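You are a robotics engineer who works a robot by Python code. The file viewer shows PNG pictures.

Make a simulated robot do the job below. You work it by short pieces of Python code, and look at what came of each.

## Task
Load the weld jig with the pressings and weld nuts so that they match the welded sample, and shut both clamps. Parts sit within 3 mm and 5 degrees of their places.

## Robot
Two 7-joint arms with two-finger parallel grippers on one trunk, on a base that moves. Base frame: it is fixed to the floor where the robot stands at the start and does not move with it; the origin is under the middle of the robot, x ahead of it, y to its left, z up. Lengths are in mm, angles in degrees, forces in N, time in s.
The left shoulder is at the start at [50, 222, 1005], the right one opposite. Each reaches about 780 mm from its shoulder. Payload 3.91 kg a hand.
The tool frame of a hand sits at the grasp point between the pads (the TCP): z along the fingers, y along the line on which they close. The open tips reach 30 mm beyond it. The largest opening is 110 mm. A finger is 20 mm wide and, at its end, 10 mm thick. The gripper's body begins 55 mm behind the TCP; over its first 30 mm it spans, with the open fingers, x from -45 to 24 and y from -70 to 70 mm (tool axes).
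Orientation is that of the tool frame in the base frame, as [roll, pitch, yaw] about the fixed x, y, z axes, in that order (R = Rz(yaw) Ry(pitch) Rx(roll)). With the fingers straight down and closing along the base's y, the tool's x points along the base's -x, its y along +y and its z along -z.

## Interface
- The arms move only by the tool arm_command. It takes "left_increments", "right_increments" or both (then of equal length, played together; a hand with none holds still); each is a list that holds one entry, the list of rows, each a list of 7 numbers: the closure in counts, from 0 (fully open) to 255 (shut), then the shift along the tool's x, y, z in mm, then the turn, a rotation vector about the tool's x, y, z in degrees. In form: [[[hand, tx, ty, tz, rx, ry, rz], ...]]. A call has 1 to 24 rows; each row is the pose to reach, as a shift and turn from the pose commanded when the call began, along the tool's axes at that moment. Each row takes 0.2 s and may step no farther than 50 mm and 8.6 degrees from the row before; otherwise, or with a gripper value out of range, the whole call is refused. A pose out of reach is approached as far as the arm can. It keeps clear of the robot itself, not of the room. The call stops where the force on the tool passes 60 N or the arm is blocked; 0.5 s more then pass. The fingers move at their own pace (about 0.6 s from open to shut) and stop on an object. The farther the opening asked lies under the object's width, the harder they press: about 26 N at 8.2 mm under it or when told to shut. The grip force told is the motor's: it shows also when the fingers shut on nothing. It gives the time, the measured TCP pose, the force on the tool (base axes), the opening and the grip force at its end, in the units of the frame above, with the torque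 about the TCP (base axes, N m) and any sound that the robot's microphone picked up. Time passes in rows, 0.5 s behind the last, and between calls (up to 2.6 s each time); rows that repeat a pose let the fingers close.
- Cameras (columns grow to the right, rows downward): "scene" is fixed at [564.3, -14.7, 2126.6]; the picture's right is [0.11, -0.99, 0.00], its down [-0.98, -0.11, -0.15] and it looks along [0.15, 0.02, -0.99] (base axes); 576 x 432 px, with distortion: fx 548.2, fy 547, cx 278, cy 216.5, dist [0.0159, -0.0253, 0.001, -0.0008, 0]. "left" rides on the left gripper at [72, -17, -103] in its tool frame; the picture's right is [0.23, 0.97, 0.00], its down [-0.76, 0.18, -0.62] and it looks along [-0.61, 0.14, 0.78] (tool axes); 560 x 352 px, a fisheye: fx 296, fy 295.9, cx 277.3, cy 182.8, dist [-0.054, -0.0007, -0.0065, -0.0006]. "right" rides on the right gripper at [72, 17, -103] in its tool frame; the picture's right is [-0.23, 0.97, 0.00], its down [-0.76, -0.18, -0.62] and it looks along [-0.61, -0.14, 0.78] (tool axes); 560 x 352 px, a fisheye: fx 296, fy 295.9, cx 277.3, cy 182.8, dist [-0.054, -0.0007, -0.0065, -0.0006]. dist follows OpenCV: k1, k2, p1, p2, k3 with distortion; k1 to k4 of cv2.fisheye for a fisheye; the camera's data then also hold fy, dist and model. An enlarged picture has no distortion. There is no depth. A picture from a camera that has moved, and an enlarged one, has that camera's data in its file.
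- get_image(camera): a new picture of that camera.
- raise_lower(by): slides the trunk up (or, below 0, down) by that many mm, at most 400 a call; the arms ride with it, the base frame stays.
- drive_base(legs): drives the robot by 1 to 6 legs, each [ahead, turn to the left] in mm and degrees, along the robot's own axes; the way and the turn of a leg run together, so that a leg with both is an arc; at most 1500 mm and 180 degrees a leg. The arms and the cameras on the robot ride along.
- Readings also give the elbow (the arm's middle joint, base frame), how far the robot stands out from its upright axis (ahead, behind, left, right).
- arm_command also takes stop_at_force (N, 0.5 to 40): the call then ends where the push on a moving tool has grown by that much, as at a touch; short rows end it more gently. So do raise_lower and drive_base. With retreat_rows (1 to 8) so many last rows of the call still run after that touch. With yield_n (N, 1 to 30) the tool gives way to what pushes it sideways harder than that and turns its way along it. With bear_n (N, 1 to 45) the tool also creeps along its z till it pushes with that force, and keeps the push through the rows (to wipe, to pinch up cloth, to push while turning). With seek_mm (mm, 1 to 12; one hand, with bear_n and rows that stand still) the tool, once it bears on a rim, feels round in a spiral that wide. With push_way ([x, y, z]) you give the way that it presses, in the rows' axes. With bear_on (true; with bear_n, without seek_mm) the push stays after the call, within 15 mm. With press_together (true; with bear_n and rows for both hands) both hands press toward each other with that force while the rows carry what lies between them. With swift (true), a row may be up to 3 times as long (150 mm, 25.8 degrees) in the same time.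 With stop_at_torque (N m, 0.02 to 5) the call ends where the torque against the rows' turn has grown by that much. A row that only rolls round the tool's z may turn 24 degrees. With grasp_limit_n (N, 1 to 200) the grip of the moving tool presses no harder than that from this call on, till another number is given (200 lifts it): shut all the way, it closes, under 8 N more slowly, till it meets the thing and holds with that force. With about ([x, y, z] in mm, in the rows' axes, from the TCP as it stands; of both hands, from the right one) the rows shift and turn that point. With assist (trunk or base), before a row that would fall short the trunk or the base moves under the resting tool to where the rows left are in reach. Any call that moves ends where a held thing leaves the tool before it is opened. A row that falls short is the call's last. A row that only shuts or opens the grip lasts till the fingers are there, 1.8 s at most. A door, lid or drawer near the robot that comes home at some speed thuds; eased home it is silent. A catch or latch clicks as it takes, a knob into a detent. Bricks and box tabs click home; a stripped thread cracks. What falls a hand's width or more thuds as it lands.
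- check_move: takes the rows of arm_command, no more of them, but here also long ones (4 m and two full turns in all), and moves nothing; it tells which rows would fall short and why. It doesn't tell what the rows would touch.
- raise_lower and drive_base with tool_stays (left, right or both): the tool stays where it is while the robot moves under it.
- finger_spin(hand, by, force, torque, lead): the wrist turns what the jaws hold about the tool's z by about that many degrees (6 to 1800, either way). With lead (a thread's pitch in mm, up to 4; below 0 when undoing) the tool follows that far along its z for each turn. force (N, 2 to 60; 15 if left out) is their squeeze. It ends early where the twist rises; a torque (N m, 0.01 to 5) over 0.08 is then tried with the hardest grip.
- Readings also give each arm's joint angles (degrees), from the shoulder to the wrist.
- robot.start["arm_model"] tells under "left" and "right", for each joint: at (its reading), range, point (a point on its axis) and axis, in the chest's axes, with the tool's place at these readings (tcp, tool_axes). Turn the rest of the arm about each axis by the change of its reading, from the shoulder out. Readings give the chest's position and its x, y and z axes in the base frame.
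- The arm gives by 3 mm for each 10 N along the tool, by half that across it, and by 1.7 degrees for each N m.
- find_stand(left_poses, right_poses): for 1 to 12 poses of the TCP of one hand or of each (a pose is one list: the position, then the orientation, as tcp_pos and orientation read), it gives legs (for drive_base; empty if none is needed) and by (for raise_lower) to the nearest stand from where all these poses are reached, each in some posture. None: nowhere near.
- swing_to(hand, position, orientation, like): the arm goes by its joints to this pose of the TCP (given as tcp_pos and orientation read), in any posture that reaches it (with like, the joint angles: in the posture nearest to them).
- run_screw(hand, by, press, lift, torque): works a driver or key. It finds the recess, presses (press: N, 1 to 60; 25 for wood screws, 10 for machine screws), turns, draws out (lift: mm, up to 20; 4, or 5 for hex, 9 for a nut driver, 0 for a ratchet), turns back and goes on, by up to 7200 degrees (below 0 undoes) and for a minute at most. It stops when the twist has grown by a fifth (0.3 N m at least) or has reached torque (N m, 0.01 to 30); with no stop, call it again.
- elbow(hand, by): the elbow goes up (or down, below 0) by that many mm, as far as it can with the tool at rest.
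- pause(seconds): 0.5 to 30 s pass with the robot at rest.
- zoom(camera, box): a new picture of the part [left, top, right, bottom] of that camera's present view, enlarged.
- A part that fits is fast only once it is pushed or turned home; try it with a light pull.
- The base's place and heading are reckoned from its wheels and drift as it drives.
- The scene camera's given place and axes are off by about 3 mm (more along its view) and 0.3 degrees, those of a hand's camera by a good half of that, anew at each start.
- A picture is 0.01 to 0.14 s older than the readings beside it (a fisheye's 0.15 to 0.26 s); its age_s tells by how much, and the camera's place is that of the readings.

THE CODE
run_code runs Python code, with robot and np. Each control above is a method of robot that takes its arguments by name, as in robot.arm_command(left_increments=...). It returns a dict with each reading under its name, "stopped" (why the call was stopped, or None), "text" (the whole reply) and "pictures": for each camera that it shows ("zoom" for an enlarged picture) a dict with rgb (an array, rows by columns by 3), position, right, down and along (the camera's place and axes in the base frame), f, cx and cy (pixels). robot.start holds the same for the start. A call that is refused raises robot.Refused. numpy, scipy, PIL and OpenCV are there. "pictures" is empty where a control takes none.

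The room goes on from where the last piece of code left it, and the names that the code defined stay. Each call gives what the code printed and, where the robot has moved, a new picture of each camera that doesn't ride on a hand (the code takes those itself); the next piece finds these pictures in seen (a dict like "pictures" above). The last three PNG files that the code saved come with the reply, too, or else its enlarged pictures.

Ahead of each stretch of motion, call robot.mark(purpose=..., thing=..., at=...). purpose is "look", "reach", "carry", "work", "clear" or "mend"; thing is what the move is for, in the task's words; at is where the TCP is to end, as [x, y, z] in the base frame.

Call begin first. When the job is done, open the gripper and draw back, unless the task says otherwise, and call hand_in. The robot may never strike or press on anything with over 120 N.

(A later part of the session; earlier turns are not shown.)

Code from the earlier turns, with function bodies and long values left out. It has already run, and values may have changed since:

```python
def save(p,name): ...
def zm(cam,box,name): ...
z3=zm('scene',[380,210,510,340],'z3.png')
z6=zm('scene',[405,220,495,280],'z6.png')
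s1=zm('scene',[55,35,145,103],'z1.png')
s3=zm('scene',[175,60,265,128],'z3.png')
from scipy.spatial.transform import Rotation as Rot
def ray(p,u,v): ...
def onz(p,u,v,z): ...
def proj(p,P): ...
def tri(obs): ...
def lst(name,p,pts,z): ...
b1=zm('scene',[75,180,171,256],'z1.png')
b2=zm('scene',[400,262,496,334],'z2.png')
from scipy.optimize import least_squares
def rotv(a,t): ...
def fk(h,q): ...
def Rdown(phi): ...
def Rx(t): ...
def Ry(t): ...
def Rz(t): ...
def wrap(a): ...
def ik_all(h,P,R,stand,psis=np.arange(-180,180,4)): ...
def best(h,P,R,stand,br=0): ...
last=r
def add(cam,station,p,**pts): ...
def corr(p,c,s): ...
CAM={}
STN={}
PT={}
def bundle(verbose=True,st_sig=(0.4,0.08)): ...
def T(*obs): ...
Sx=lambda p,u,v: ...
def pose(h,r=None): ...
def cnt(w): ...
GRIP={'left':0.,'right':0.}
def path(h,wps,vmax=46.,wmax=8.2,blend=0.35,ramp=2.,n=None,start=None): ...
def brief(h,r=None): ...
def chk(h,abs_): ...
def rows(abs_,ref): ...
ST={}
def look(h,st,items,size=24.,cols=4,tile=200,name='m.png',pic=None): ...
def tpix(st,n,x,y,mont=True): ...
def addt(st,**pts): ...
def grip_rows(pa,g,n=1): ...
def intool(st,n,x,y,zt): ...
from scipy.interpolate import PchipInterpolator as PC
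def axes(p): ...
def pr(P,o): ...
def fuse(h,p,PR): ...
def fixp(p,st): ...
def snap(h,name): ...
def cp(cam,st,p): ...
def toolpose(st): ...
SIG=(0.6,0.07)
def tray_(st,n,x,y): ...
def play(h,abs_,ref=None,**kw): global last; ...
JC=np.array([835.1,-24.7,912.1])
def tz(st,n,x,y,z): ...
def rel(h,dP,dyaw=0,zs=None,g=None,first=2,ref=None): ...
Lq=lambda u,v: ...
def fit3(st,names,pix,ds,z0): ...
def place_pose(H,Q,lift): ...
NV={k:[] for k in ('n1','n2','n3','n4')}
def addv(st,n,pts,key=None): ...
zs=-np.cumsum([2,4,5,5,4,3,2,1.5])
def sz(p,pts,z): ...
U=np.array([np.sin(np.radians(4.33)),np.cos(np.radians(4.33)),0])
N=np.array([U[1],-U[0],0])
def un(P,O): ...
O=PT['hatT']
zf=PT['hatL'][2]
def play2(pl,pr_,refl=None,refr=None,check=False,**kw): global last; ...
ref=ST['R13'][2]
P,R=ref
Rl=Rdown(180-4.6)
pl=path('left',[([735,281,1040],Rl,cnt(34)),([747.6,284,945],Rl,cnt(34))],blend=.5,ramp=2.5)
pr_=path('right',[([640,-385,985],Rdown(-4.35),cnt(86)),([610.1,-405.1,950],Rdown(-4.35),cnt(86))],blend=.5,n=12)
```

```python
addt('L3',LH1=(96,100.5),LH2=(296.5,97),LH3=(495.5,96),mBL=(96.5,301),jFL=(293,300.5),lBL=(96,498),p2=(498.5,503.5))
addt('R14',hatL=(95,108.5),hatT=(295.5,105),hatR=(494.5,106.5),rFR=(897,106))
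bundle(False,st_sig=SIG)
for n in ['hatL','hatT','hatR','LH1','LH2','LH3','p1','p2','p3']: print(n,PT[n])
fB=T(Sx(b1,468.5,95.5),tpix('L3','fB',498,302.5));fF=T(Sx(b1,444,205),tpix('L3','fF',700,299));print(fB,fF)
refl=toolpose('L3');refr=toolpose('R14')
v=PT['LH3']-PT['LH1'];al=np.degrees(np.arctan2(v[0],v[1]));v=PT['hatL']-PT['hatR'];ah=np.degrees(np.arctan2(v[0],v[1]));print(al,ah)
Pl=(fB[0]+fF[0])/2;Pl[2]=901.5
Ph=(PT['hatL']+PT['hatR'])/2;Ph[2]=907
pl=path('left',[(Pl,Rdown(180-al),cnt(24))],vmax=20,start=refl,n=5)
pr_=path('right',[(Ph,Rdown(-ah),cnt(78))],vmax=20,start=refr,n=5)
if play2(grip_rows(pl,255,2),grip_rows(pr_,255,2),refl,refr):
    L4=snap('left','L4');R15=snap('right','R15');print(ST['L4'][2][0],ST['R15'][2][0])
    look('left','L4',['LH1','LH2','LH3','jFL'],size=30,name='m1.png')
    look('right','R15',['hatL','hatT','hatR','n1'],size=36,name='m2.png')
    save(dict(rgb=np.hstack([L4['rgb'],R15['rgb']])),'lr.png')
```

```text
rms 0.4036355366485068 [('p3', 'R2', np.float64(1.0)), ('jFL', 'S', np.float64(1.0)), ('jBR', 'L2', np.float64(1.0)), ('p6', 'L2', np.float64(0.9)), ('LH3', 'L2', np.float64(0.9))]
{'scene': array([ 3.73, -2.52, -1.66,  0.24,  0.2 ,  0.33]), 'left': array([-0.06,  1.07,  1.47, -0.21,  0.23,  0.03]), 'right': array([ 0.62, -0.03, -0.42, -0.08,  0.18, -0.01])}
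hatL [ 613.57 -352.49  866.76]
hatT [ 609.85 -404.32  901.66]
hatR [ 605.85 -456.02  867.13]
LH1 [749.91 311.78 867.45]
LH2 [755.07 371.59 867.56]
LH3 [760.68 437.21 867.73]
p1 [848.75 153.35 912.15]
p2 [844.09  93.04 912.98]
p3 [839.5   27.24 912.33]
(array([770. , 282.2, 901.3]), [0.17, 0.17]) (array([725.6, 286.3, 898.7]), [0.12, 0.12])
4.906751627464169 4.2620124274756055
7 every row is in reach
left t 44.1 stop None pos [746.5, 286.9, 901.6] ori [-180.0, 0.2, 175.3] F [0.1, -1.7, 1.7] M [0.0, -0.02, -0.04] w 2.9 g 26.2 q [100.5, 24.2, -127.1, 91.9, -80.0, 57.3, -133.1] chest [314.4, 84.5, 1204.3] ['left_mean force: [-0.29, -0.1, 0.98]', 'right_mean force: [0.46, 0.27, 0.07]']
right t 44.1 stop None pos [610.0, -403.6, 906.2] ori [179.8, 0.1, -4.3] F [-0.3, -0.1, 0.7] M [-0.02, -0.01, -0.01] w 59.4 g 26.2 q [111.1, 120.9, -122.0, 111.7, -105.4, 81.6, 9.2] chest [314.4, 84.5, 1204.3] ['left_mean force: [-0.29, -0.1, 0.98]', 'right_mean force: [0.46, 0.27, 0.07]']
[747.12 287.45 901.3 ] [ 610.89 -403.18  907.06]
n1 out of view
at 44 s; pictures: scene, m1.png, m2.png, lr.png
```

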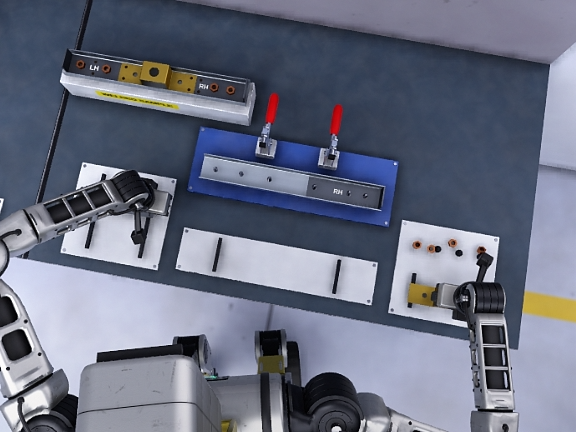

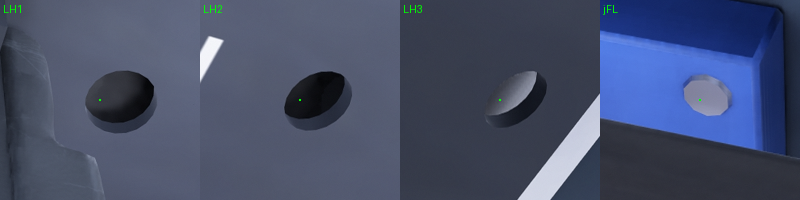

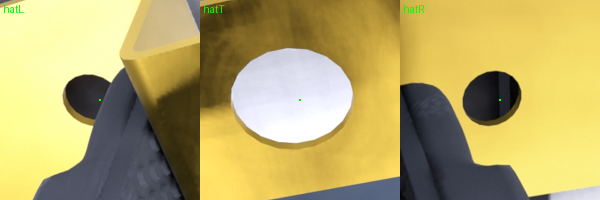

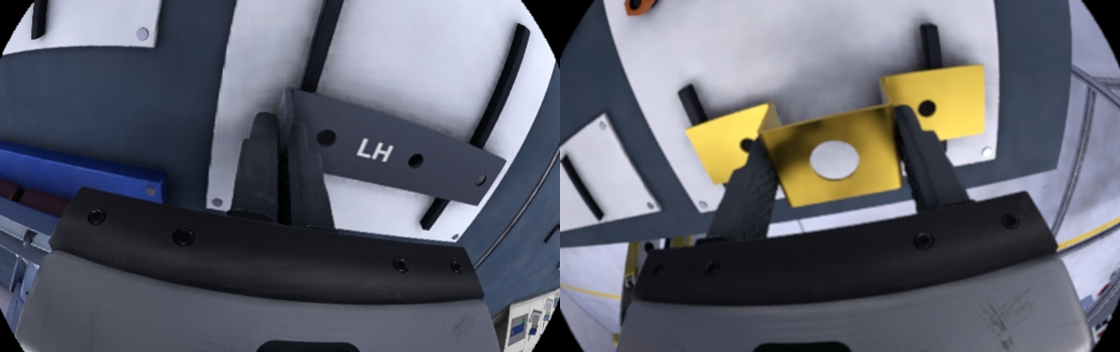

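```python
HL=fit3('L4',['LH1','LH2','LH3'],[(121.5,102),(318.5,101),(516,99.5)],[0,60.1,126.0],33.8)
Q=np.array([PT['p1'],PT['p2'],PT['p3']])
Pt,Rt,phi=place_pose(HL,Q,10);print(Pt,phi)
robot.mark(purpose='carry',thing='LH pressing',at=[float(Pt[0]),float(Pt[1]),930])
ref=ST['L4'][2];P0=ref[0];f0=np.degrees(np.arctan2(ref[1][1,0],ref[1][0,0]));tot=(phi-f0)%360
dphi=np.r_[0,4.5,[8.4]*20,5.45,2.0];phis=f0+np.cumsum(dphi)*tot/dphi.sum()
k=np.arange(1,25)
xs=PC([0,2,12,22,24],[P0[0],P0[0]+1,800,Pt[0]-2,Pt[0]])(k);ys=PC([0,2,12,22,24],[P0[1],P0[1]-1,235,Pt[1]+2,Pt[1]])(k);zs=PC([0,1,2,7,20,24],[P0[2],909,925,975,975,Pt[2]])(k)
pa=[(np.array([x,y,z]),Rdown(f),255) for x,y,z,f in zip(xs,ys,zs,phis)]
t=robot.check_move(left_increments=[rows(pa,ref)])['text'];print(tot,t)
if 'every row' in t:
    play('left',pa,ref)
    L5=snap('left','L5');P,R=ST['L5'][2];print(P)
    look('left','L5',['p1','p2','p3','jFL','p4','jBL'],size=36,name='m1.png')
    look('scene','S',['p1','p2','p3'],size=36,name='m2.png')
```

```text
fit [[ -0.52  28.01  34.33]
 [ -0.58  88.11  34.11]
 [ -0.64 154.01  33.86]] yaw 90.05247676192054 sag -0.21225399929515817 res 0.530953888579603
[851.2  180.97 956.59] -4.143500163584853
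180.53393766779388 every row is in reach
left t 49.4 stop None pos [851.8, 179.0, 955.3] ori [179.9, -0.1, -4.4] F [0.1, -0.3, -2.1] M [0.13, -0.04, 0.02] w 3.0 g 26.1 q [98.9, -3.8, -125.5, 51.7, -58.8, 68.8, 32.4] chest [316.6, 85.4, 1205.1] []
[852.   179.24 955.95]
jBL out of view
at 49 s; pictures: scene, l.png, m1.png, m2.png
```

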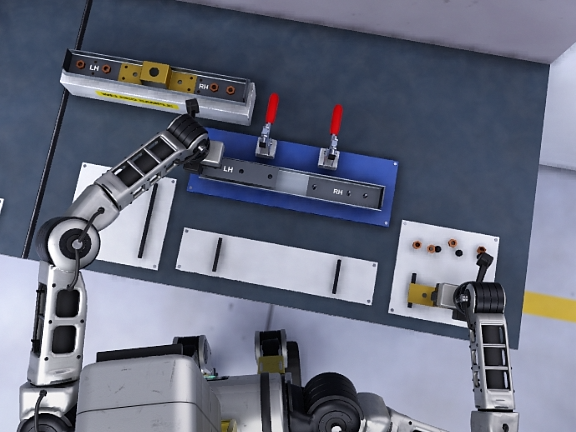

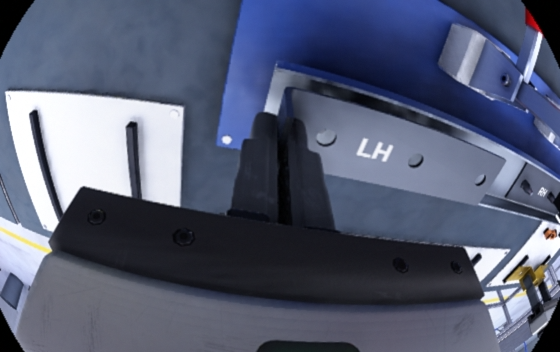

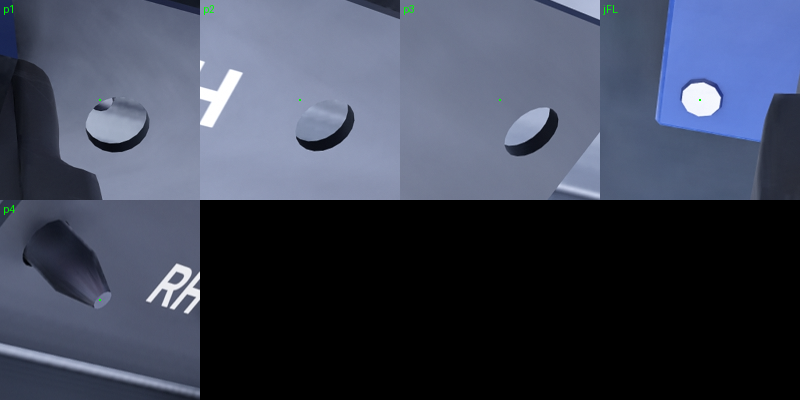

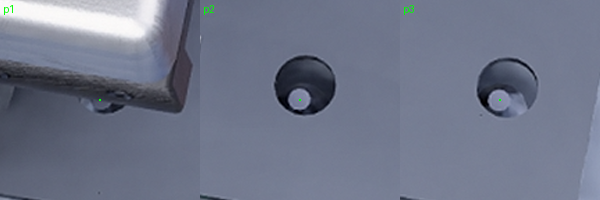

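```python
HL2=fit3('L5',['p1','p2','p3'],[(117.5,124.5),(325,125),(531.5,131.5)],[0,60.1,126.0],33.8)
W=P+HL2@R.T;print(W-Q)
E=[]
for i,n,hp,pp in [(1,'p2',(305,86),(299.5,99)),(2,'p3',(507,88),(499,99.5))]:
    E.append(tz('S',n,*hp,W[i,2])-tz('S',n,*pp,912.4));print(n,E[-1])
e=(np.mean(E,0)*2+(W-Q).mean(0))/3;print(e)
zs=-np.cumsum([2,4,5,5,4,3,2,1.5])
if np.abs(e[:2]).max()<3.5:
    play('left',rel('left',-e,0.1,zs),stop_at_force=8)
    L6=snap('left','L6');P,R=ST['L6'][2];print(P)
    look('left','L6',['p1','p2','p3','p4'],size=50,name='m1.png')
    look('scene','S',['p1','p2','p3','p4'],size=36,name='m2.png')
```

```text
fit [[ -0.45  27.84  34.3 ]
 [ -0.49  87.94  34.32]
 [ -0.54 153.84  34.34]] yaw 90.0409476031755 sag 0.017429440404082924 res 0.5001205371395017
[[ 0.67 -1.83  9.5 ]
 [ 0.7  -1.44  8.63]
 [ 0.21 -1.34  9.25]]
p2 [ 0.37 -1.55  9.22]
p3 [ 0.19 -1.54  9.18]
[ 0.36 -1.54  9.18]
left t 51.3 stop None pos [850.0, 181.3, 930.1] ori [179.9, -0.1, -4.5] F [0.1, -0.7, -1.9] M [0.1, -0.04, 0.01] w 3.0 g 26.5 q [95.9, -4.2, -126.4, 50.4, -60.0, 66.7, 31.8] chest [316.6, 85.3, 1205.1] []
[850.71 181.58 930.25]
at 51 s; pictures: scene, l.png, m1.png, m2.png
```

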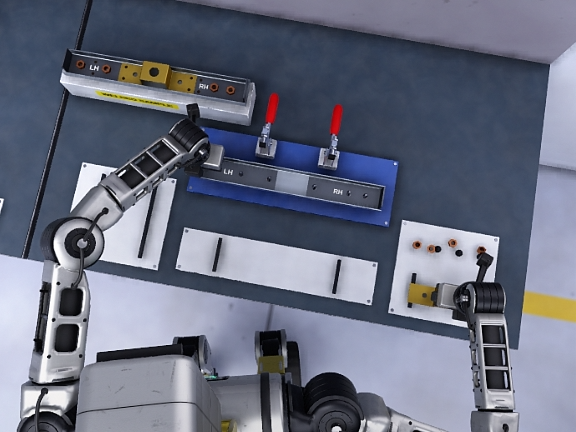

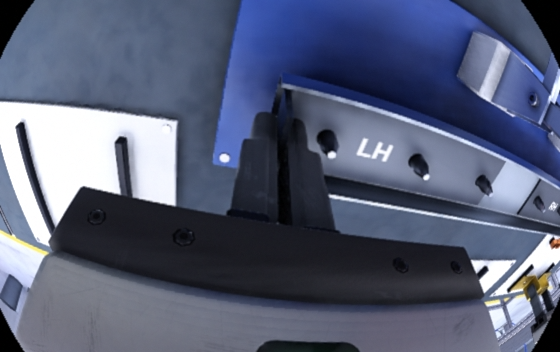

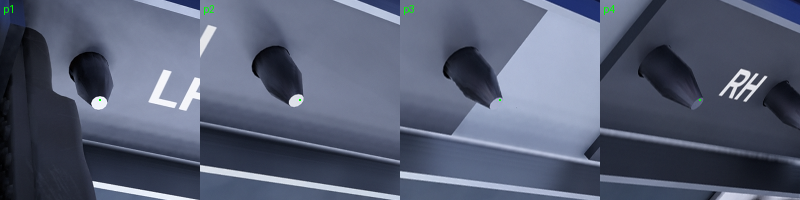

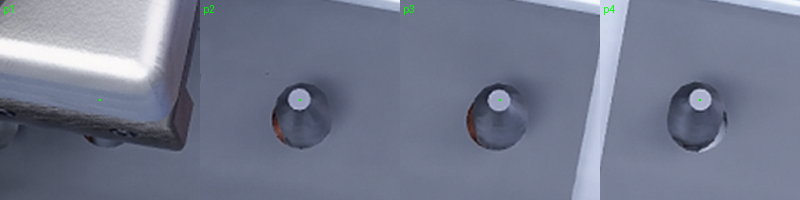

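```python
addt('L6',p1=(99,102.5),p2=(296,100.5),p3=(496,103.5),p4=(697,103))
ref=ST['L6'][2];P,R=ref
robot.mark(purpose='clear',thing='LH pressing',at=[700,420,1040])
P1=P+[0,0,-1.5]
GRIP['left']=cnt(13)
pa=[(P1,R,255),(P1,R,cnt(13))]+path('left',[(P+[0,1,55],R,cnt(13)),([700,420,1040],R,cnt(60))],start=(P1,R),blend=.4)
chk('left',pa)
play('left',pa,ref)
# hat
HT=intool('R15','hatT',292,98.5,5.4);HRt=intool('R15','hatR',492,98.5,40.0);HLt=intool('R15','hatL',92,99.5,40.0);print(HT,HRt,HLt)
```

```text
12 rows: every row is in reach
left t 54.5 stop None pos [698.0, 417.9, 1040.2] ori [-179.8, 0.1, -4.4] F [0.3, 0.0, 0.0] M [0.02, -0.03, -0.01] w 60.9 g 0.0 q [120.5, 52.3, -124.8, 105.3, -74.8, 76.5, 31.2] chest [314.7, 85.6, 1204.4] []
[-0.42 -0.07  5.4 ] [-0.58 51.47 40.  ] [ -0.61 -52.24  40.  ]
at 55 s; pictures: scene
```

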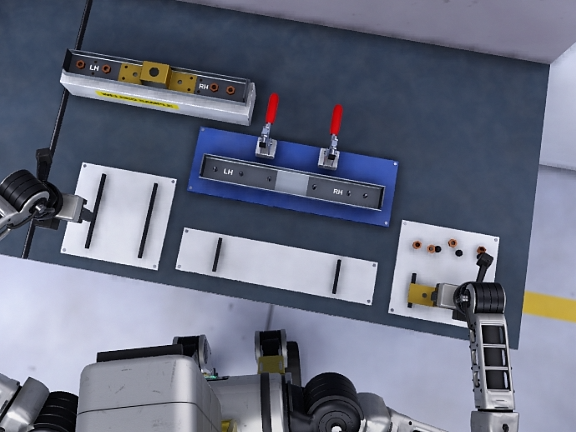

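```python
HH=np.array([[-0.55,-51.85,40],[-0.55,51.85,40]])+[0,-0.2,0]
Q=np.array([PT['p3'],PT['p4']])
Pt,Rt,phi=place_pose(HH,Q,10);print(Pt,phi)
robot.mark(purpose='carry',thing='hat bracket pressing',at=[float(Pt[0]),float(Pt[1]),938])
ref=ST['R15'][2]
pa=path('right',[(ref[0]+[3,6,75],ref[1]),([785,-35,992],Rt),(Pt,Rt)],start=ref,blend=.5,vmax=44)
chk('right',pa)
play('right',pa,ref)
R16=snap('right','R16');P,R=ST['R16'][2];print(P)
look('right','R16',['p3','p4','p2','p5','p1','p6',('hT',P+R@HT)],size=36,name='m1.png')
look('scene','S',['p3','p4','p2','p1'],size=36,name='m2.png')
```

```text
[836.01 -24.77 962.41] -4.445874053405621
14 rows: every row is in reach
right t 57.6 stop None pos [837.1, -24.0, 961.1] ori [179.9, 0.3, -4.8] F [-0.8, -0.3, -1.6] M [-0.01, 0.0, 0.0] w 59.4 g 26.2 q [99.4, 37.4, -113.9, 87.9, -81.2, 72.6, 62.3] chest [317.0, 84.1, 1203.1] []
[837.74 -24.53 961.82]
at 58 s; pictures: scene, r.png, m1.png, m2.png
```

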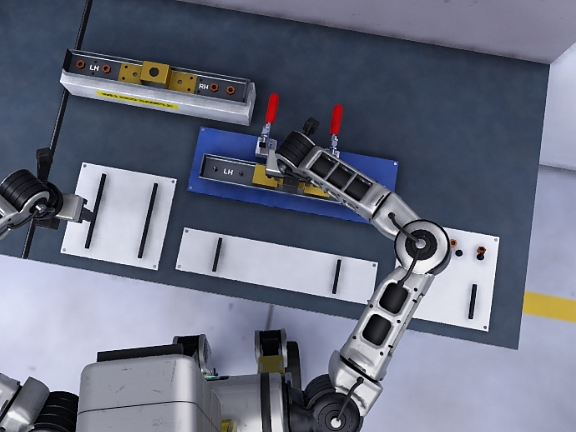

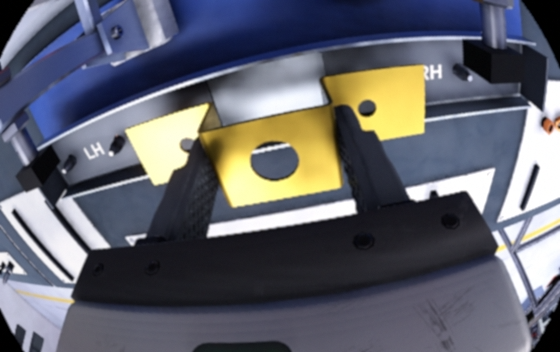

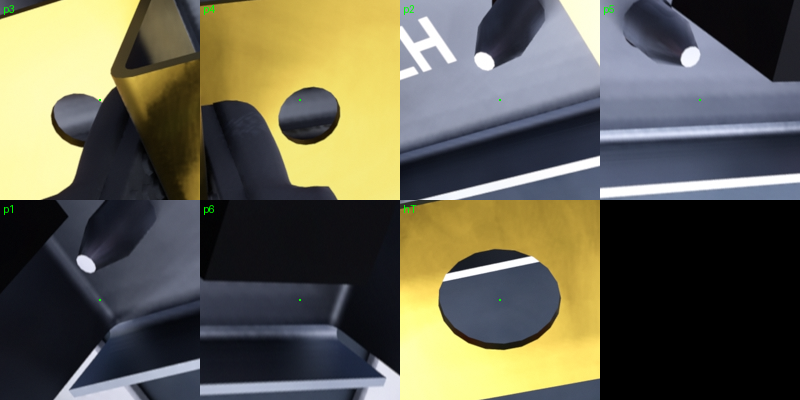

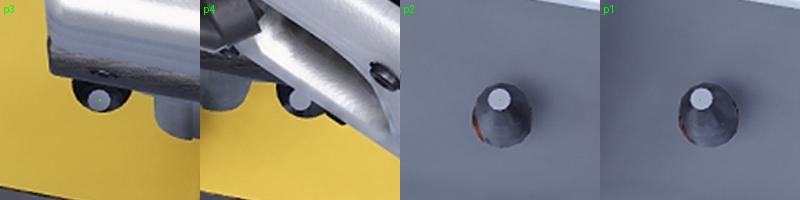

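```python
r=robot.get_image(camera='right');print(r['text'],r['pictures']['right']['position'],ST['R16'][1]['position'],r['pictures']['right']['age_s'])
look('right','R16',['p3','p4','p2','p5','p1','p6',('hT',P+R@HT)],size=36,name='m1.png')
look('scene','S',['p3','p4','p2','p1'],size=36,name='m2.png')
```

```text
taken [ 909.3  -47.7 1065.2] [ 908.66  -47.17 1064.48] 0.222
at 58 s; pictures: m1.png, m2.png
```

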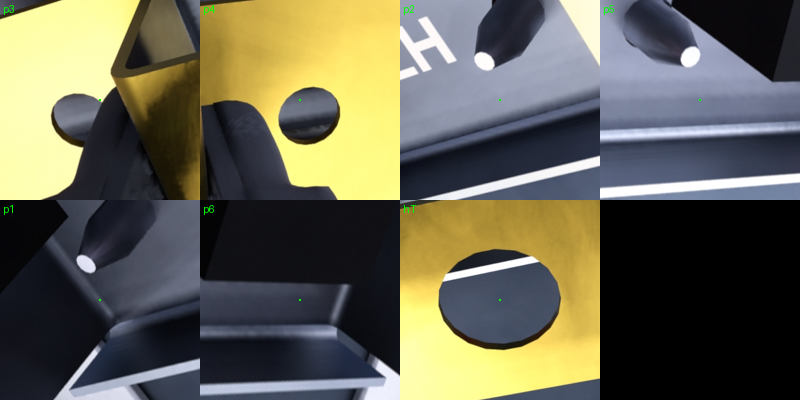

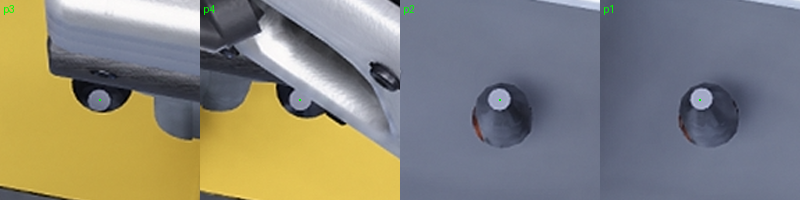

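```python
def settle():
    global last
    last=robot.pause(seconds=0.5)
settle();brief('right')
R16=snap('right','R16');P,R=ST['R16'][2];print(P)
look('right','R16',['p3','p4','p2','p5','p1','p6',('hT',P+R@HT)],size=36,name='m1.png')
look('scene','S',['p3','p4','p2','p1'],size=36,name='m2.png')
```

```text
right t 58.1 stop None pos [836.9, -24.5, 961.3] ori [-180.0, 0.3, -4.9] F [-0.1, -0.5, -1.3] M [-0.02, 0.04, 0.04] w 59.4 g 25.8 q [99.5, 37.5, -113.9, 88.0, -81.3, 72.6, 62.4] chest [317.0, 84.1, 1203.1] ['left_mean force: [0.33, -0.13, -0.05]', 'right_mean force: [0.08, -0.03, -1.66]']
[837.55 -24.96 962.04]
at 58 s; pictures: scene, r.png, m1.png, m2.png
```

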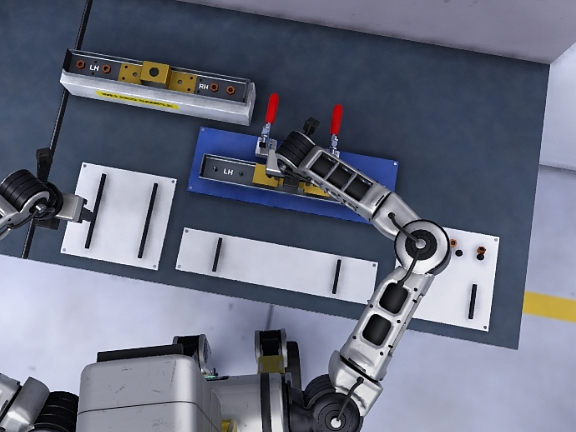

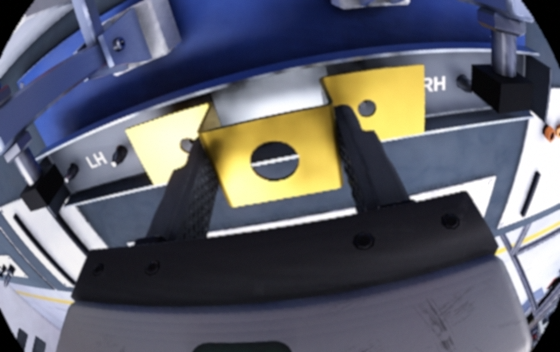

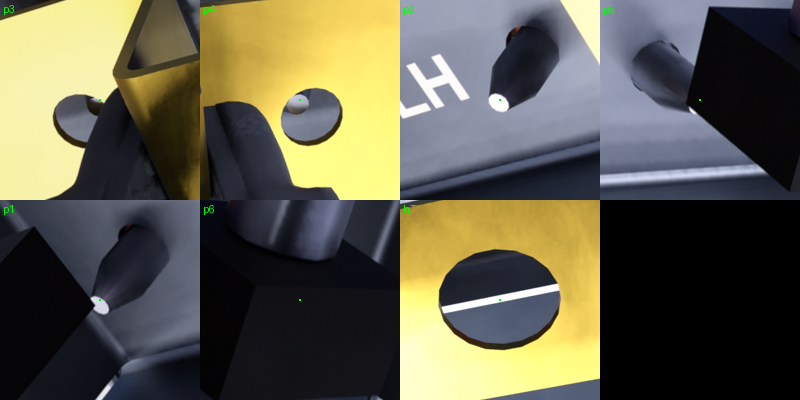

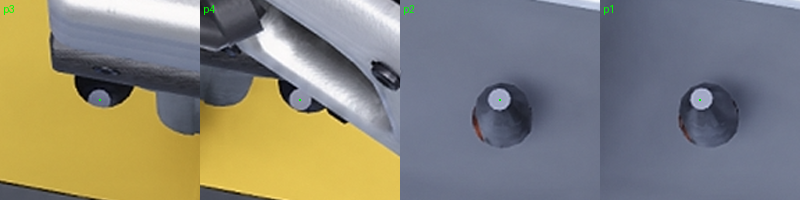

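```python
addt('R16',p4=(297,104),p2=(498.5,102.5),p1=(99,305))
W=P+HH@R.T;print(W-Q)
E=np.array([tz('S','p3',103.5,77.5,W[0,2])-tz('S','p3',99,99,912.4),tz('S','p4',307,83,W[1,2])-tz('S','p4',300.5,99,912.4)]);print(E)
e=((W-Q).mean(0)+E.mean(0))/2;print(e)
zs=-np.cumsum([2,4,5,5,4,3,1.5,1])
play('right',rel('right',-e,0.4,zs),stop_at_force=8)
R17=snap('right','R17');P,R=ST['R17'][2];print(P)
look('right','R17',['p3','p4','p2','p5'],size=50,name='m1.png')
look('scene','S',['p3','p4'],size=36,name='m2.png')
```

```text
[[ 1.65 -0.33  9.62]
 [ 1.08 -0.14  9.65]]
[[ 1.86 -0.73  9.56]
 [ 0.92 -0.41  9.73]]
[ 1.38 -0.4   9.64]
right t 59.9 stop None pos [836.0, -24.9, 937.8] ori [179.7, 0.2, -4.3] F [-0.6, -0.3, 2.1] M [-0.07, -0.02, -0.06] w 59.4 g 25.9 q [96.8, 36.9, -114.7, 87.4, -83.2, 70.2, 62.4] chest [316.7, 84.2, 1203.2] []
[837.3  -25.2  938.51]
at 60 s; pictures: scene, r.png, m1.png, m2.png
```

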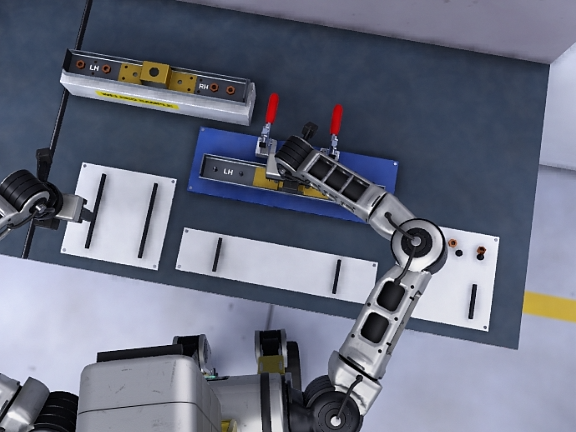

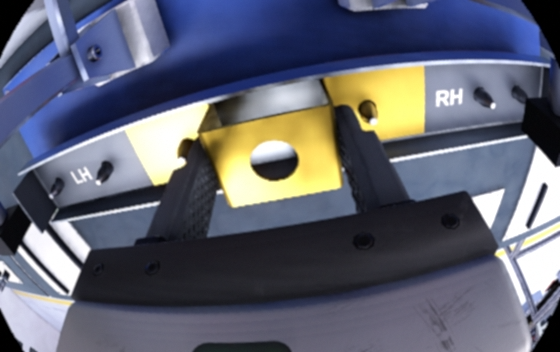

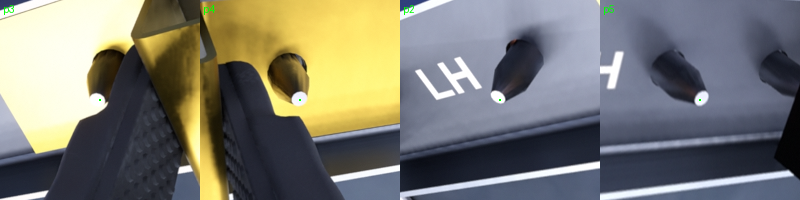

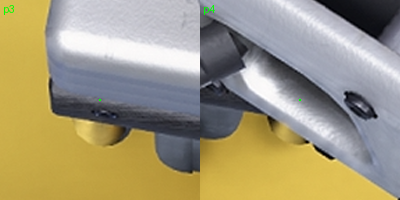

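```python
addt('R17',p3=(96.5,100.5),p4=(299.5,98),p2=(498.5,97),p5=(701,97.5))
bundle(False,st_sig=SIG)
sn=np.r_[sz(s1,[(161,185),(326,210)],943),sz(s3,[(250.5,173),(354.5,191)],943)]
look('scene','S',['n1','n2','n3','n4']+[('s%d'%i,sn[i]) for i in range(4)],size=36,tile=240,name='m1.png')
f17=zm('right',[315,85,435,225],'z1.png')
f17b=zm('right',[120,110,250,250],'z2.png')
```

```text
rms 0.43821369277090005 [('p3', 'R2', np.float64(1.6)), ('jFL', 'S', np.float64(1.0)), ('p3', 'R17', np.float64(1.0)), ('p1', 'R2', np.float64(1.0)), ('jBR', 'L2', np.float64(0.9))]
{'scene': array([ 3.86, -2.45, -1.68,  0.24,  0.19,  0.3 ]), 'left': array([-0.03,  0.82,  1.25, -0.19,  0.27, -0.01]), 'right': array([ 0.79, -0.02, -0.39, -0.09,  0.18, -0.04])}
at 60 s; pictures: m1.png, z1.png, z2.png
```

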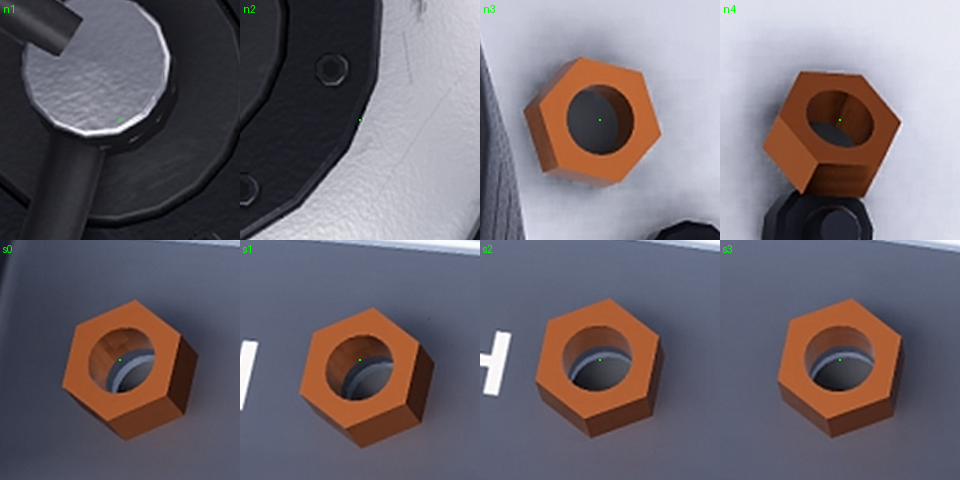

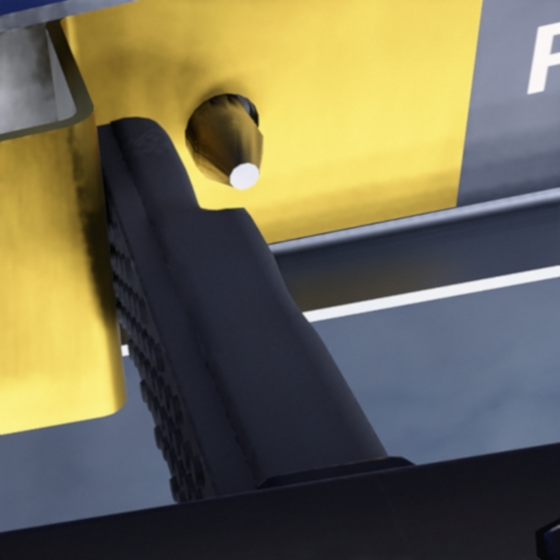

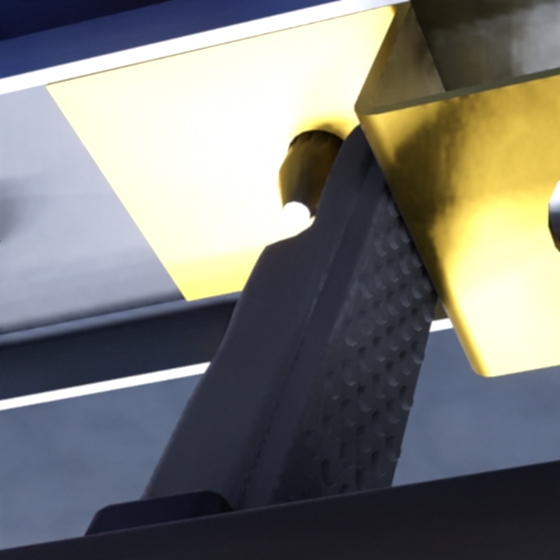

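```python
addv('S','n3',[(582,57),(641,70),(661,132),(619,181),(559,168),(540,106)])
addv('S','n4',[(799,71),(861,75),(901,122),(878,165),(817,162),(777,116)])
NV['n1']+=[Sx(z6,u,v) for u,v in [(84,156),(105,174),(100,202),(74,211),(52,194),(57,166)]]
NV['n2']+=[Sx(z6,u,v) for u,v in [(168,181),(191,195),(190,223),(166,237),(143,221),(144,194)]]
NUT={}
def fitnut(n,C0=None,obs=None,flat=False):
    rs=[ray(cp(c,s,p),u,v) for c,s,p,u,v in (obs or NV[n])];C0=PT[n] if C0 is None else C0
    def model(x):
        R=Rot.from_rotvec([x[3],x[4],0],degrees=True).as_matrix()@Rz(x[5]);a=np.radians(np.arange(6)*60+30)
        return x[:3]+x[6]*np.stack([np.cos(a),np.sin(a),0*a],1)@R.T,R
    def f(x):
        V,_=model(x);out=[]
        for o,d in rs:
            c=np.cross(V-o,d);out.append(c[np.linalg.norm(c,axis=1).argmin()])
        return np.r_[np.concatenate(out),x[3:5]*(1 if flat else 1e-3)]
    b=min((least_squares(f,np.r_[C0,tx,ty,y,9.7]) for y in (0,20,40) for tx,ty in [(0,0),(30,0),(-30,0),(0,30),(0,-30)]),key=lambda s:s.cost)
    V,R=model(b.x);NUT[n]=(b.x[:3],R)
    print(n,'top centre',b.x[:3],'r %.2f'%b.x[6],'axis',R[:,2],'tilt %.1f az %.1f'%(np.degrees(np.arccos(R[2,2])),np.degrees(np.arctan2(R[1,2],R[0,2]))),'rms %.2f'%np.sqrt(2*b.cost/len(rs)))
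    for k in range(3):
        v=R@Rz(60*k)[:,0];print('    flat normal az %.1f elev %.1f'%(np.degrees(np.arctan2(v[1],v[0])),np.degrees(np.arcsin(v[2]))))
for n in NV: fitnut(n)
for n,pts in [('s0',[(135,299),(181,336),(168,396),(108,421),(62,385),(76,325)]),('s3',[(851,298),(898,335),(888,394),(830,418),(782,382),(793,323)])]:
    fitnut(n,sn[int(n[1])],[tpix('S',n,*p) for p in pts],True)
v=sn[0]-sn[3];print('sample axis az',np.degrees(np.arctan2(v[1],v[0])))
def tool_x(st,p,u,v,x):
    h=ST[st][0];o,d=ray(corr(fixp(p,st),CAM[h],np.zeros(6)),u,v);P,R=ST[st][2];o=R.T@(o-P);d=R.T@d;return o+d*(x-o[0])/d[0]
for u,v in [(98,126),(140,117),(165,130),(199,208),(246,209),(310,320),(386,456),(412,463),(215,495)]: print(tool_x('R17',f17,u,v,10))
for u,v in [(361,124),(340,145),(312,225),(265,247),(210,363),(143,497),(90,520)]: print(tool_x('R17',f17b,u,v,10))
print('front flange top',[un(onz(cp('right','R17',f17),u,v,z),JC)[0] for z in (908,911,914) for u,v in [(310,310),(310,321)]])
print('back flange top',[un(onz(cp('right','R17',f17b),u,v,z),JC)[0] for z in (908,911,914) for u,v in [(50,70),(50,85)]])
```

```text
n1 top centre [ 727.42 -327.62  869.8 ] r 9.84 axis [0.03 0.07 1.  ] tilt 4.5 az 69.3 rms 0.61
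    flat normal az 23.6 elev -3.2
    flat normal az 83.8 elev -4.4
    flat normal az 143.8 elev -1.2
n2 top centre [ 722.31 -360.43  866.15] r 9.76 axis [-0.07  0.42  0.91] tilt 24.9 az 99.1 rms 0.38
    flat normal az 31.5 elev -10.1
    flat normal az 93.0 elev -24.8
    flat normal az 156.2 elev -14.2
n3 top centre [ 741.64 -411.21  862.51] r 9.82 axis [-0.03 -0.02  1.  ] tilt 1.9 az -139.0 rms 0.27
    flat normal az 51.9 elev 1.9
    flat normal az 111.9 elev 0.6
    flat normal az 171.8 elev -1.3
n4 top centre [ 733.35 -477.42  865.47] r 9.82 axis [0.51 0.02 0.86] tilt 30.6 az 2.8 rms 0.29
    flat normal az 64.5 elev -15.6
    flat normal az 117.4 elev 13.8
    flat normal az -179.5 elev 30.5
s0 top centre [ 566.94  -18.28 2128.62] r 0.04 axis [ 0. -0.  1.] tilt 0.0 az -68.4 rms 0.00
    flat normal az -5.3 elev -0.0
    flat normal az 54.7 elev 0.0
    flat normal az 114.7 elev 0.0
s3 top centre [ 566.9   -18.3  2128.62] r 0.00 axis [0. 0. 1.] tilt 0.0 az 88.2 rms 0.00
    flat normal az -1.5 elev -0.0
    flat normal az 58.5 elev -0.0
    flat normal az 118.5 elev -0.0
sample axis az 85.92463242519891
[10.   32.09 27.35]
[10.   37.79 27.34]
[10.   40.03 21.96]
[10.   39.48  0.75]
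[10.   44.18 -1.49]
[ 10.    44.23 -23.65]
[ 10.    44.11 -43.  ]
[ 10.    45.65 -44.21]
[ 10.    30.26 -44.23]
[ 10.   -37.97  26.91]
[ 10.   -39.95  21.76]
[ 10.   -38.81   1.79]
[ 10.   -44.26  -1.17]
[ 10.   -44.1  -22.32]
[ 10.   -44.35 -40.69]
[ 10.   -49.   -42.52]
front flange top [array([-62.69, -28.83]), array([-62.75, -31.03]), array([-61.67, -26.52]), array([-61.73, -28.67]), array([-60.66, -24.21]), array([-60.71, -26.31])]
back flange top [array([78.17, 28.26]), array([79.53, 26.17]), array([76.02, 29.29]), array([77.34, 27.25]), array([73.87, 30.32]), array([75.16, 28.32])]
at 60 s; pictures: none, as the robot has not moved
```

```python
ref=ST['R17'][2];P,R=ref
robot.mark(purpose='clear',thing='hat bracket pressing',at=[825,-25,988])
GRIP['right']=cnt(68)
play('right',[(P,R,cnt(68))]+path('right',[(P+[0,0,35],R),(P+[-10,0,50],R)],start=ref,blend=.5),ref)
robot.mark(purpose='reach',thing='weld nut 1',at=[727.4,-327.6,893])
Rn=Rdown(-6.3)
pa=path('right',[([775,-90,992],Rn,cnt(50)),([728,-315,965],Rn,cnt(24)),([727.4,-327.6,915],Rn,cnt(24))],blend=.5)
chk('right',pa)
play('right',pa);settle()
R18=snap('right','R18');P,R=ST['R18'][2];print(P)
look('right','R18',['n1','n2','n3','n4','rBL','rBR','mBR','rFR'],size=40,tile=240,name='m1.png')
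```

```text
right t 61.4 stop None pos [825.9, -26.6, 986.7] ori [-179.8, 0.2, -4.4] F [-0.8, -0.7, -0.7] M [0.0, -0.01, 0.01] w 67.5 g 0.2 q [103.1, 39.3, -114.0, 92.2, -79.8, 74.1, 63.7] chest [315.9, 85.0, 1205.2] []
10 rows: every row is in reach
right t 63.8 stop None pos [726.3, -327.3, 917.5] ori [-180.0, 0.0, -5.9] F [0.3, -0.4, -0.2] M [0.01, 0.0, 0.0] w 24.4 g 0.0 q [101.6, 91.6, -119.9, 103.8, -94.9, 72.3, 29.1] chest [315.9, 85.0, 1205.2] []
[ 727.17 -326.82  917.62]
at 64 s; pictures: scene, r.png, m1.png
```

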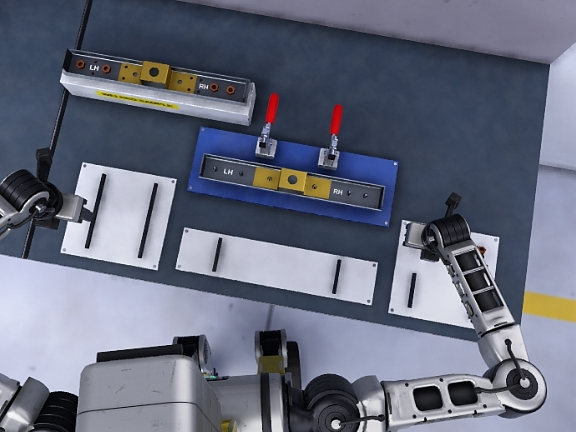

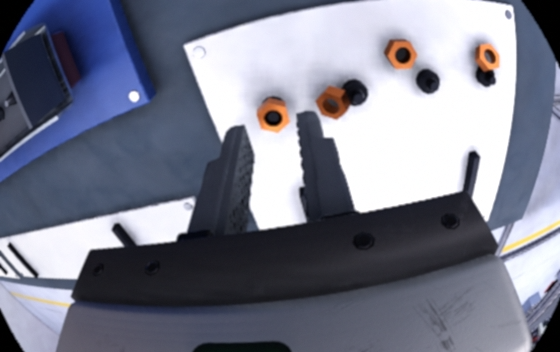

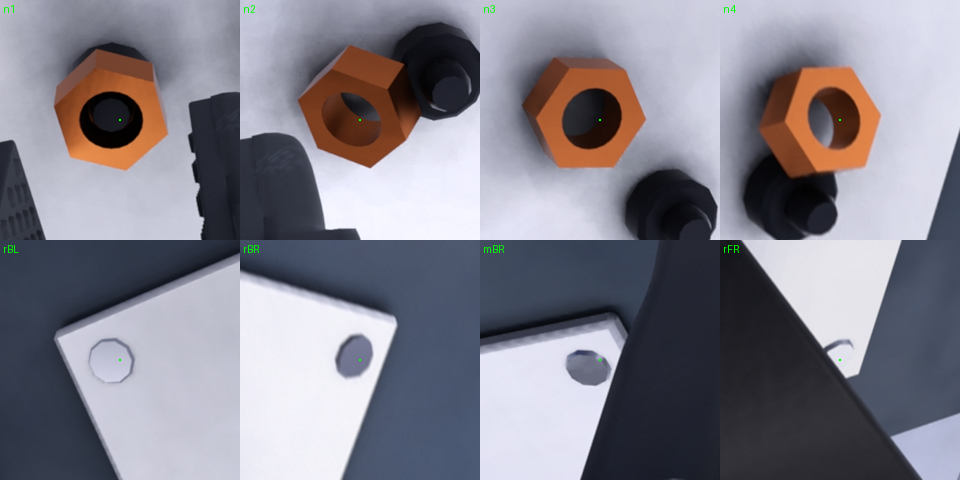

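```python
addt('R18',n1=(111,120),n2=(352,119),n3=(591.5,118.5),n4=(834,119),rBL=(111,361),rBR=(354.5,356.5),mBR=(588,368.5))
addv('R18','n1',[(97,69),(155,84),(168,134),(126,170),(68,156),(54,105)])
addv('R18','n2',[(333,70),(387,88),(405,138),(371,168),(317,149),(298,100)])
addv('R18','n3',[(569,69),(625,70),(646,119),(615,167),(559,167),(537,118)])
addv('R18','n4',[(803,68),(850,67),(881,117),(866,167),(820,170),(787,120)])
SIG=(0.7,0.07)
bundle(False,st_sig=SIG);print(STN['R18'])
for n in NV: fitnut(n)
print(PT['rBL'],PT['rBR'])
ref=toolpose('R18');print(ref[0])
C,Rn_=NUT['n1'];az=np.degrees(np.arctan2(Rn_[1,0],Rn_[0,0]));phi=(az-90+30+6)%60-30-6;print(phi)
pa=path('right',[(C+[0,0,36],Rdown(phi)),(C+[0,0,23.3],Rdown(phi))],vmax=10,ramp=1.5,start=ref)
play('right',grip_rows(pa,255,2),ref)
R19=snap('right','R19');P,R=ST['R19'][2];print(P)
look('right','R19',[('nut',P+R@[0,0,23.3]),'n2','n3','rBL'],size=40,tile=240,name='m1.png')
```

```text
rms 0.43735224971753517 [('p3', 'R2', np.float64(1.6)), ('jFL', 'S', np.float64(1.0)), ('jBR', 'L2', np.float64(1.0)), ('p1', 'R2', np.float64(0.9)), ('p3', 'R17', np.float64(0.9))]
{'scene': array([ 3.99, -3.01, -1.26,  0.22,  0.18,  0.29]), 'left': array([-0.07,  0.86,  1.26, -0.19,  0.27, -0.01]), 'right': array([ 0.83,  0.06, -0.34, -0.08,  0.18, -0.03])}
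[ 1.   -0.   -0.   -0.    0.02  0.01]
n1 top centre [ 727.33 -327.27  870.23] r 9.87 axis [0.   0.05 1.  ] tilt 2.9 az 87.8 rms 0.57
    flat normal az 24.2 elev -1.3
    flat normal az 84.2 elev -2.8
    flat normal az 144.3 elev -1.6
n2 top centre [ 722.27 -360.28  866.18] r 9.70 axis [-0.07  0.44  0.9 ] tilt 26.4 az 99.2 rms 0.43
    flat normal az 32.3 elev -11.0
    flat normal az 94.1 elev -26.3
    flat normal az 157.5 elev -14.6
n3 top centre [ 741.59 -410.88  862.7 ] r 9.80 axis [-0.02 -0.01  1.  ] tilt 1.3 az -141.7 rms 0.25
    flat normal az -8.1 elev 0.9
    flat normal az 51.9 elev 1.2
    flat normal az 111.9 elev 0.4
n4 top centre [ 733.29 -477.13  865.73] r 9.83 axis [0.52 0.01 0.85] tilt 31.4 az 1.0 rms 0.31
    flat normal az 64.6 elev -15.2
    flat normal az 117.0 elev 15.0
    flat normal az -179.3 elev 31.4
[ 776.56 -298.8   854.79] [ 760.62 -512.12  855.  ]
[ 726.82 -327.82  917.62]
-5.802075339027397
right t 66.1 stop None pos [726.0, -327.2, 891.6] ori [-180.0, 0.0, -5.9] F [0.3, 0.1, -0.6] M [-0.02, 0.0, 0.0] w 16.4 g 26.0 q [98.2, 89.3, -122.0, 101.8, -95.1, 66.7, 29.5] chest [315.9, 85.0, 1205.2] ['left_mean force: [-0.3, -0.17, -0.19]', 'right_mean force: [0.29, 0.22, -0.07]']
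[ 726.86 -327.55  891.82]
at 66 s; pictures: scene, r.png, m1.png
```

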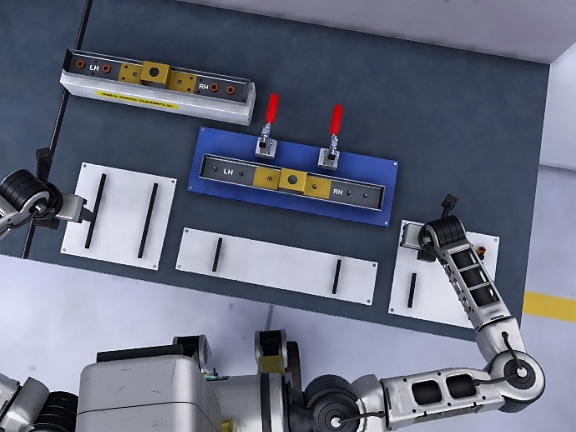

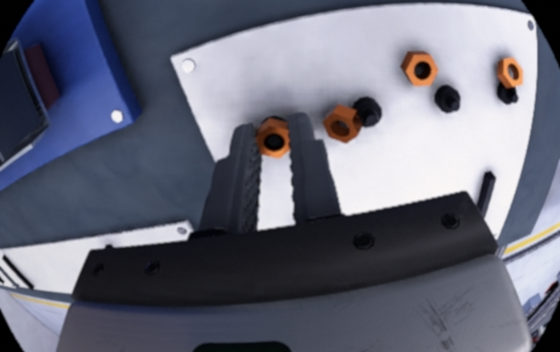

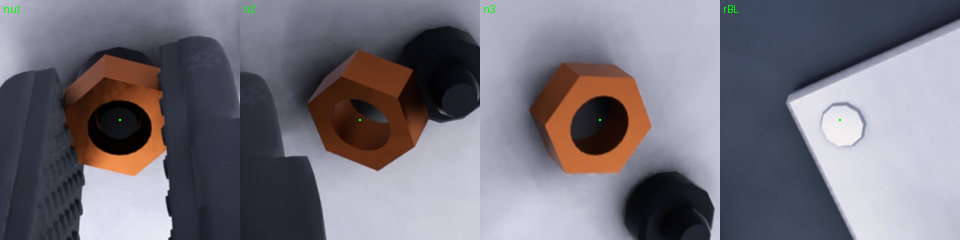

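```python
NT=intool('R19','nut',119.5,127.5,21.6);print(NT)
Rt=Rdown(-4.33);Pt=PT['p5']+[0,0,12.5]-Rt@NT;print(Pt)
robot.mark(purpose='carry',thing='weld nut 1',at=[float(Pt[0]),float(Pt[1]),927])
ref=ST['R19'][2]
pa=path('right',[(ref[0]+[0,0,65],ref[1]),(Pt+[-6,-4,22],Rt),(Pt,Rt)],start=ref,blend=.5,vmax=38)
chk('right',pa)
play('right',pa,ref);settle()
R20=snap('right','R20');P,R=ST['R20'][2];print(P)
look('right','R20',[('nut',P+R@NT),'p5','p6','p4'],size=40,tile=240,name='m1.png')
```

```text
[-0.52 -0.12 21.6 ]
[ 825.81 -156.    946.91]
9 rows: every row is in reach
right t 68.4 stop None pos [827.2, -155.3, 946.8] ori [179.8, 0.1, -4.5] F [-0.6, 0.5, -0.2] M [0.05, 0.0, 0.03] w 16.4 g 25.2 q [97.5, 57.7, -113.0, 93.3, -86.9, 73.4, 48.8] chest [314.1, 85.6, 1202.2] []
[ 828.22 -154.86  946.52]
at 69 s; pictures: scene, r.png, m1.png
```

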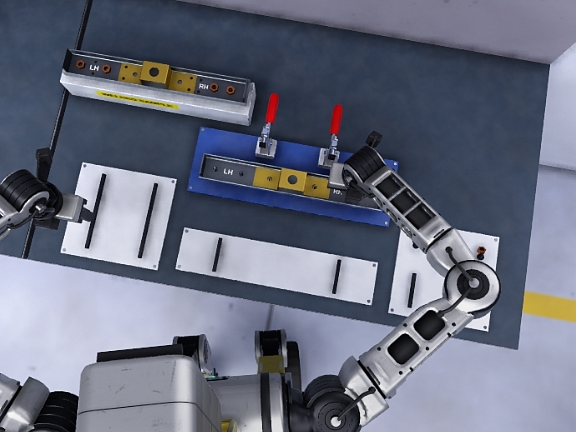

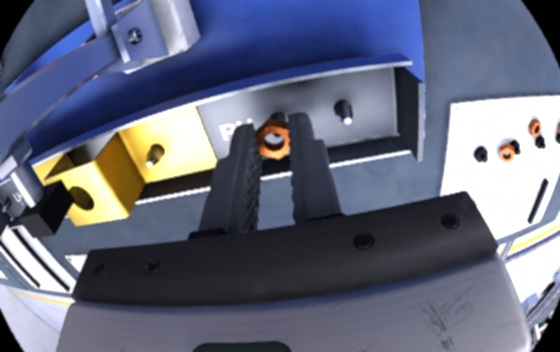

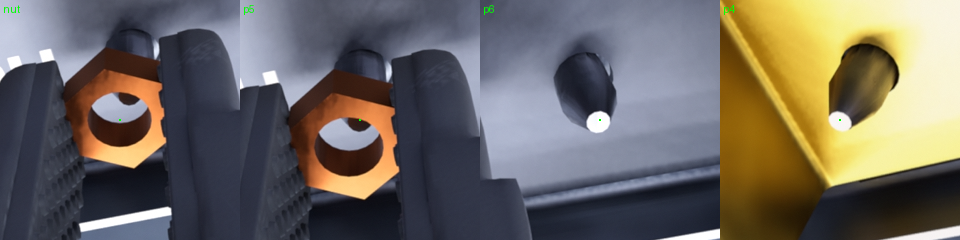

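```python
def pin_err(st,**pts):
    return np.mean([tz(st,n,x,y,PT[n][2])-PT[n] for n,(x,y) in pts.items()],0)
d=pin_err('R20',p5=(358.5,120.5),p6=(598,122),p4=(840,121.5));e=P+R@NT-(PT['p5']+d);print(d,e)
addt('R20',p6=(598,122),p4=(840,121.5))
zs=-np.cumsum([1,2.5,4,5,4,2.5,1.5]);print(zs)
play('right',rel('right',-e,0.15,zs),stop_at_force=8)
R21=snap('right','R21');P,R=ST['R21'][2];print(P)
look('right','R21',[('nut',P+R@NT),'p5','p6','p4'],size=40,tile=240,name='m1.png')
```

```text
[-0.3   0.23  0.  ] [ 2.68  0.84 12.11]
[ -1.   -3.5  -7.5 -12.5 -16.5 -19.  -20.5]
right t 70.6 stop None pos [825.0, -156.7, 926.7] ori [179.7, 0.1, -4.5] F [-1.0, 0.6, -0.1] M [0.02, 0.0, 0.04] w 16.4 g 25.5 q [95.0, 57.5, -113.6, 93.0, -88.3, 70.8, 49.1] chest [314.0, 85.6, 1202.2] []
[ 825.73 -156.44  926.31]
at 71 s; pictures: scene, r.png, m1.png
```

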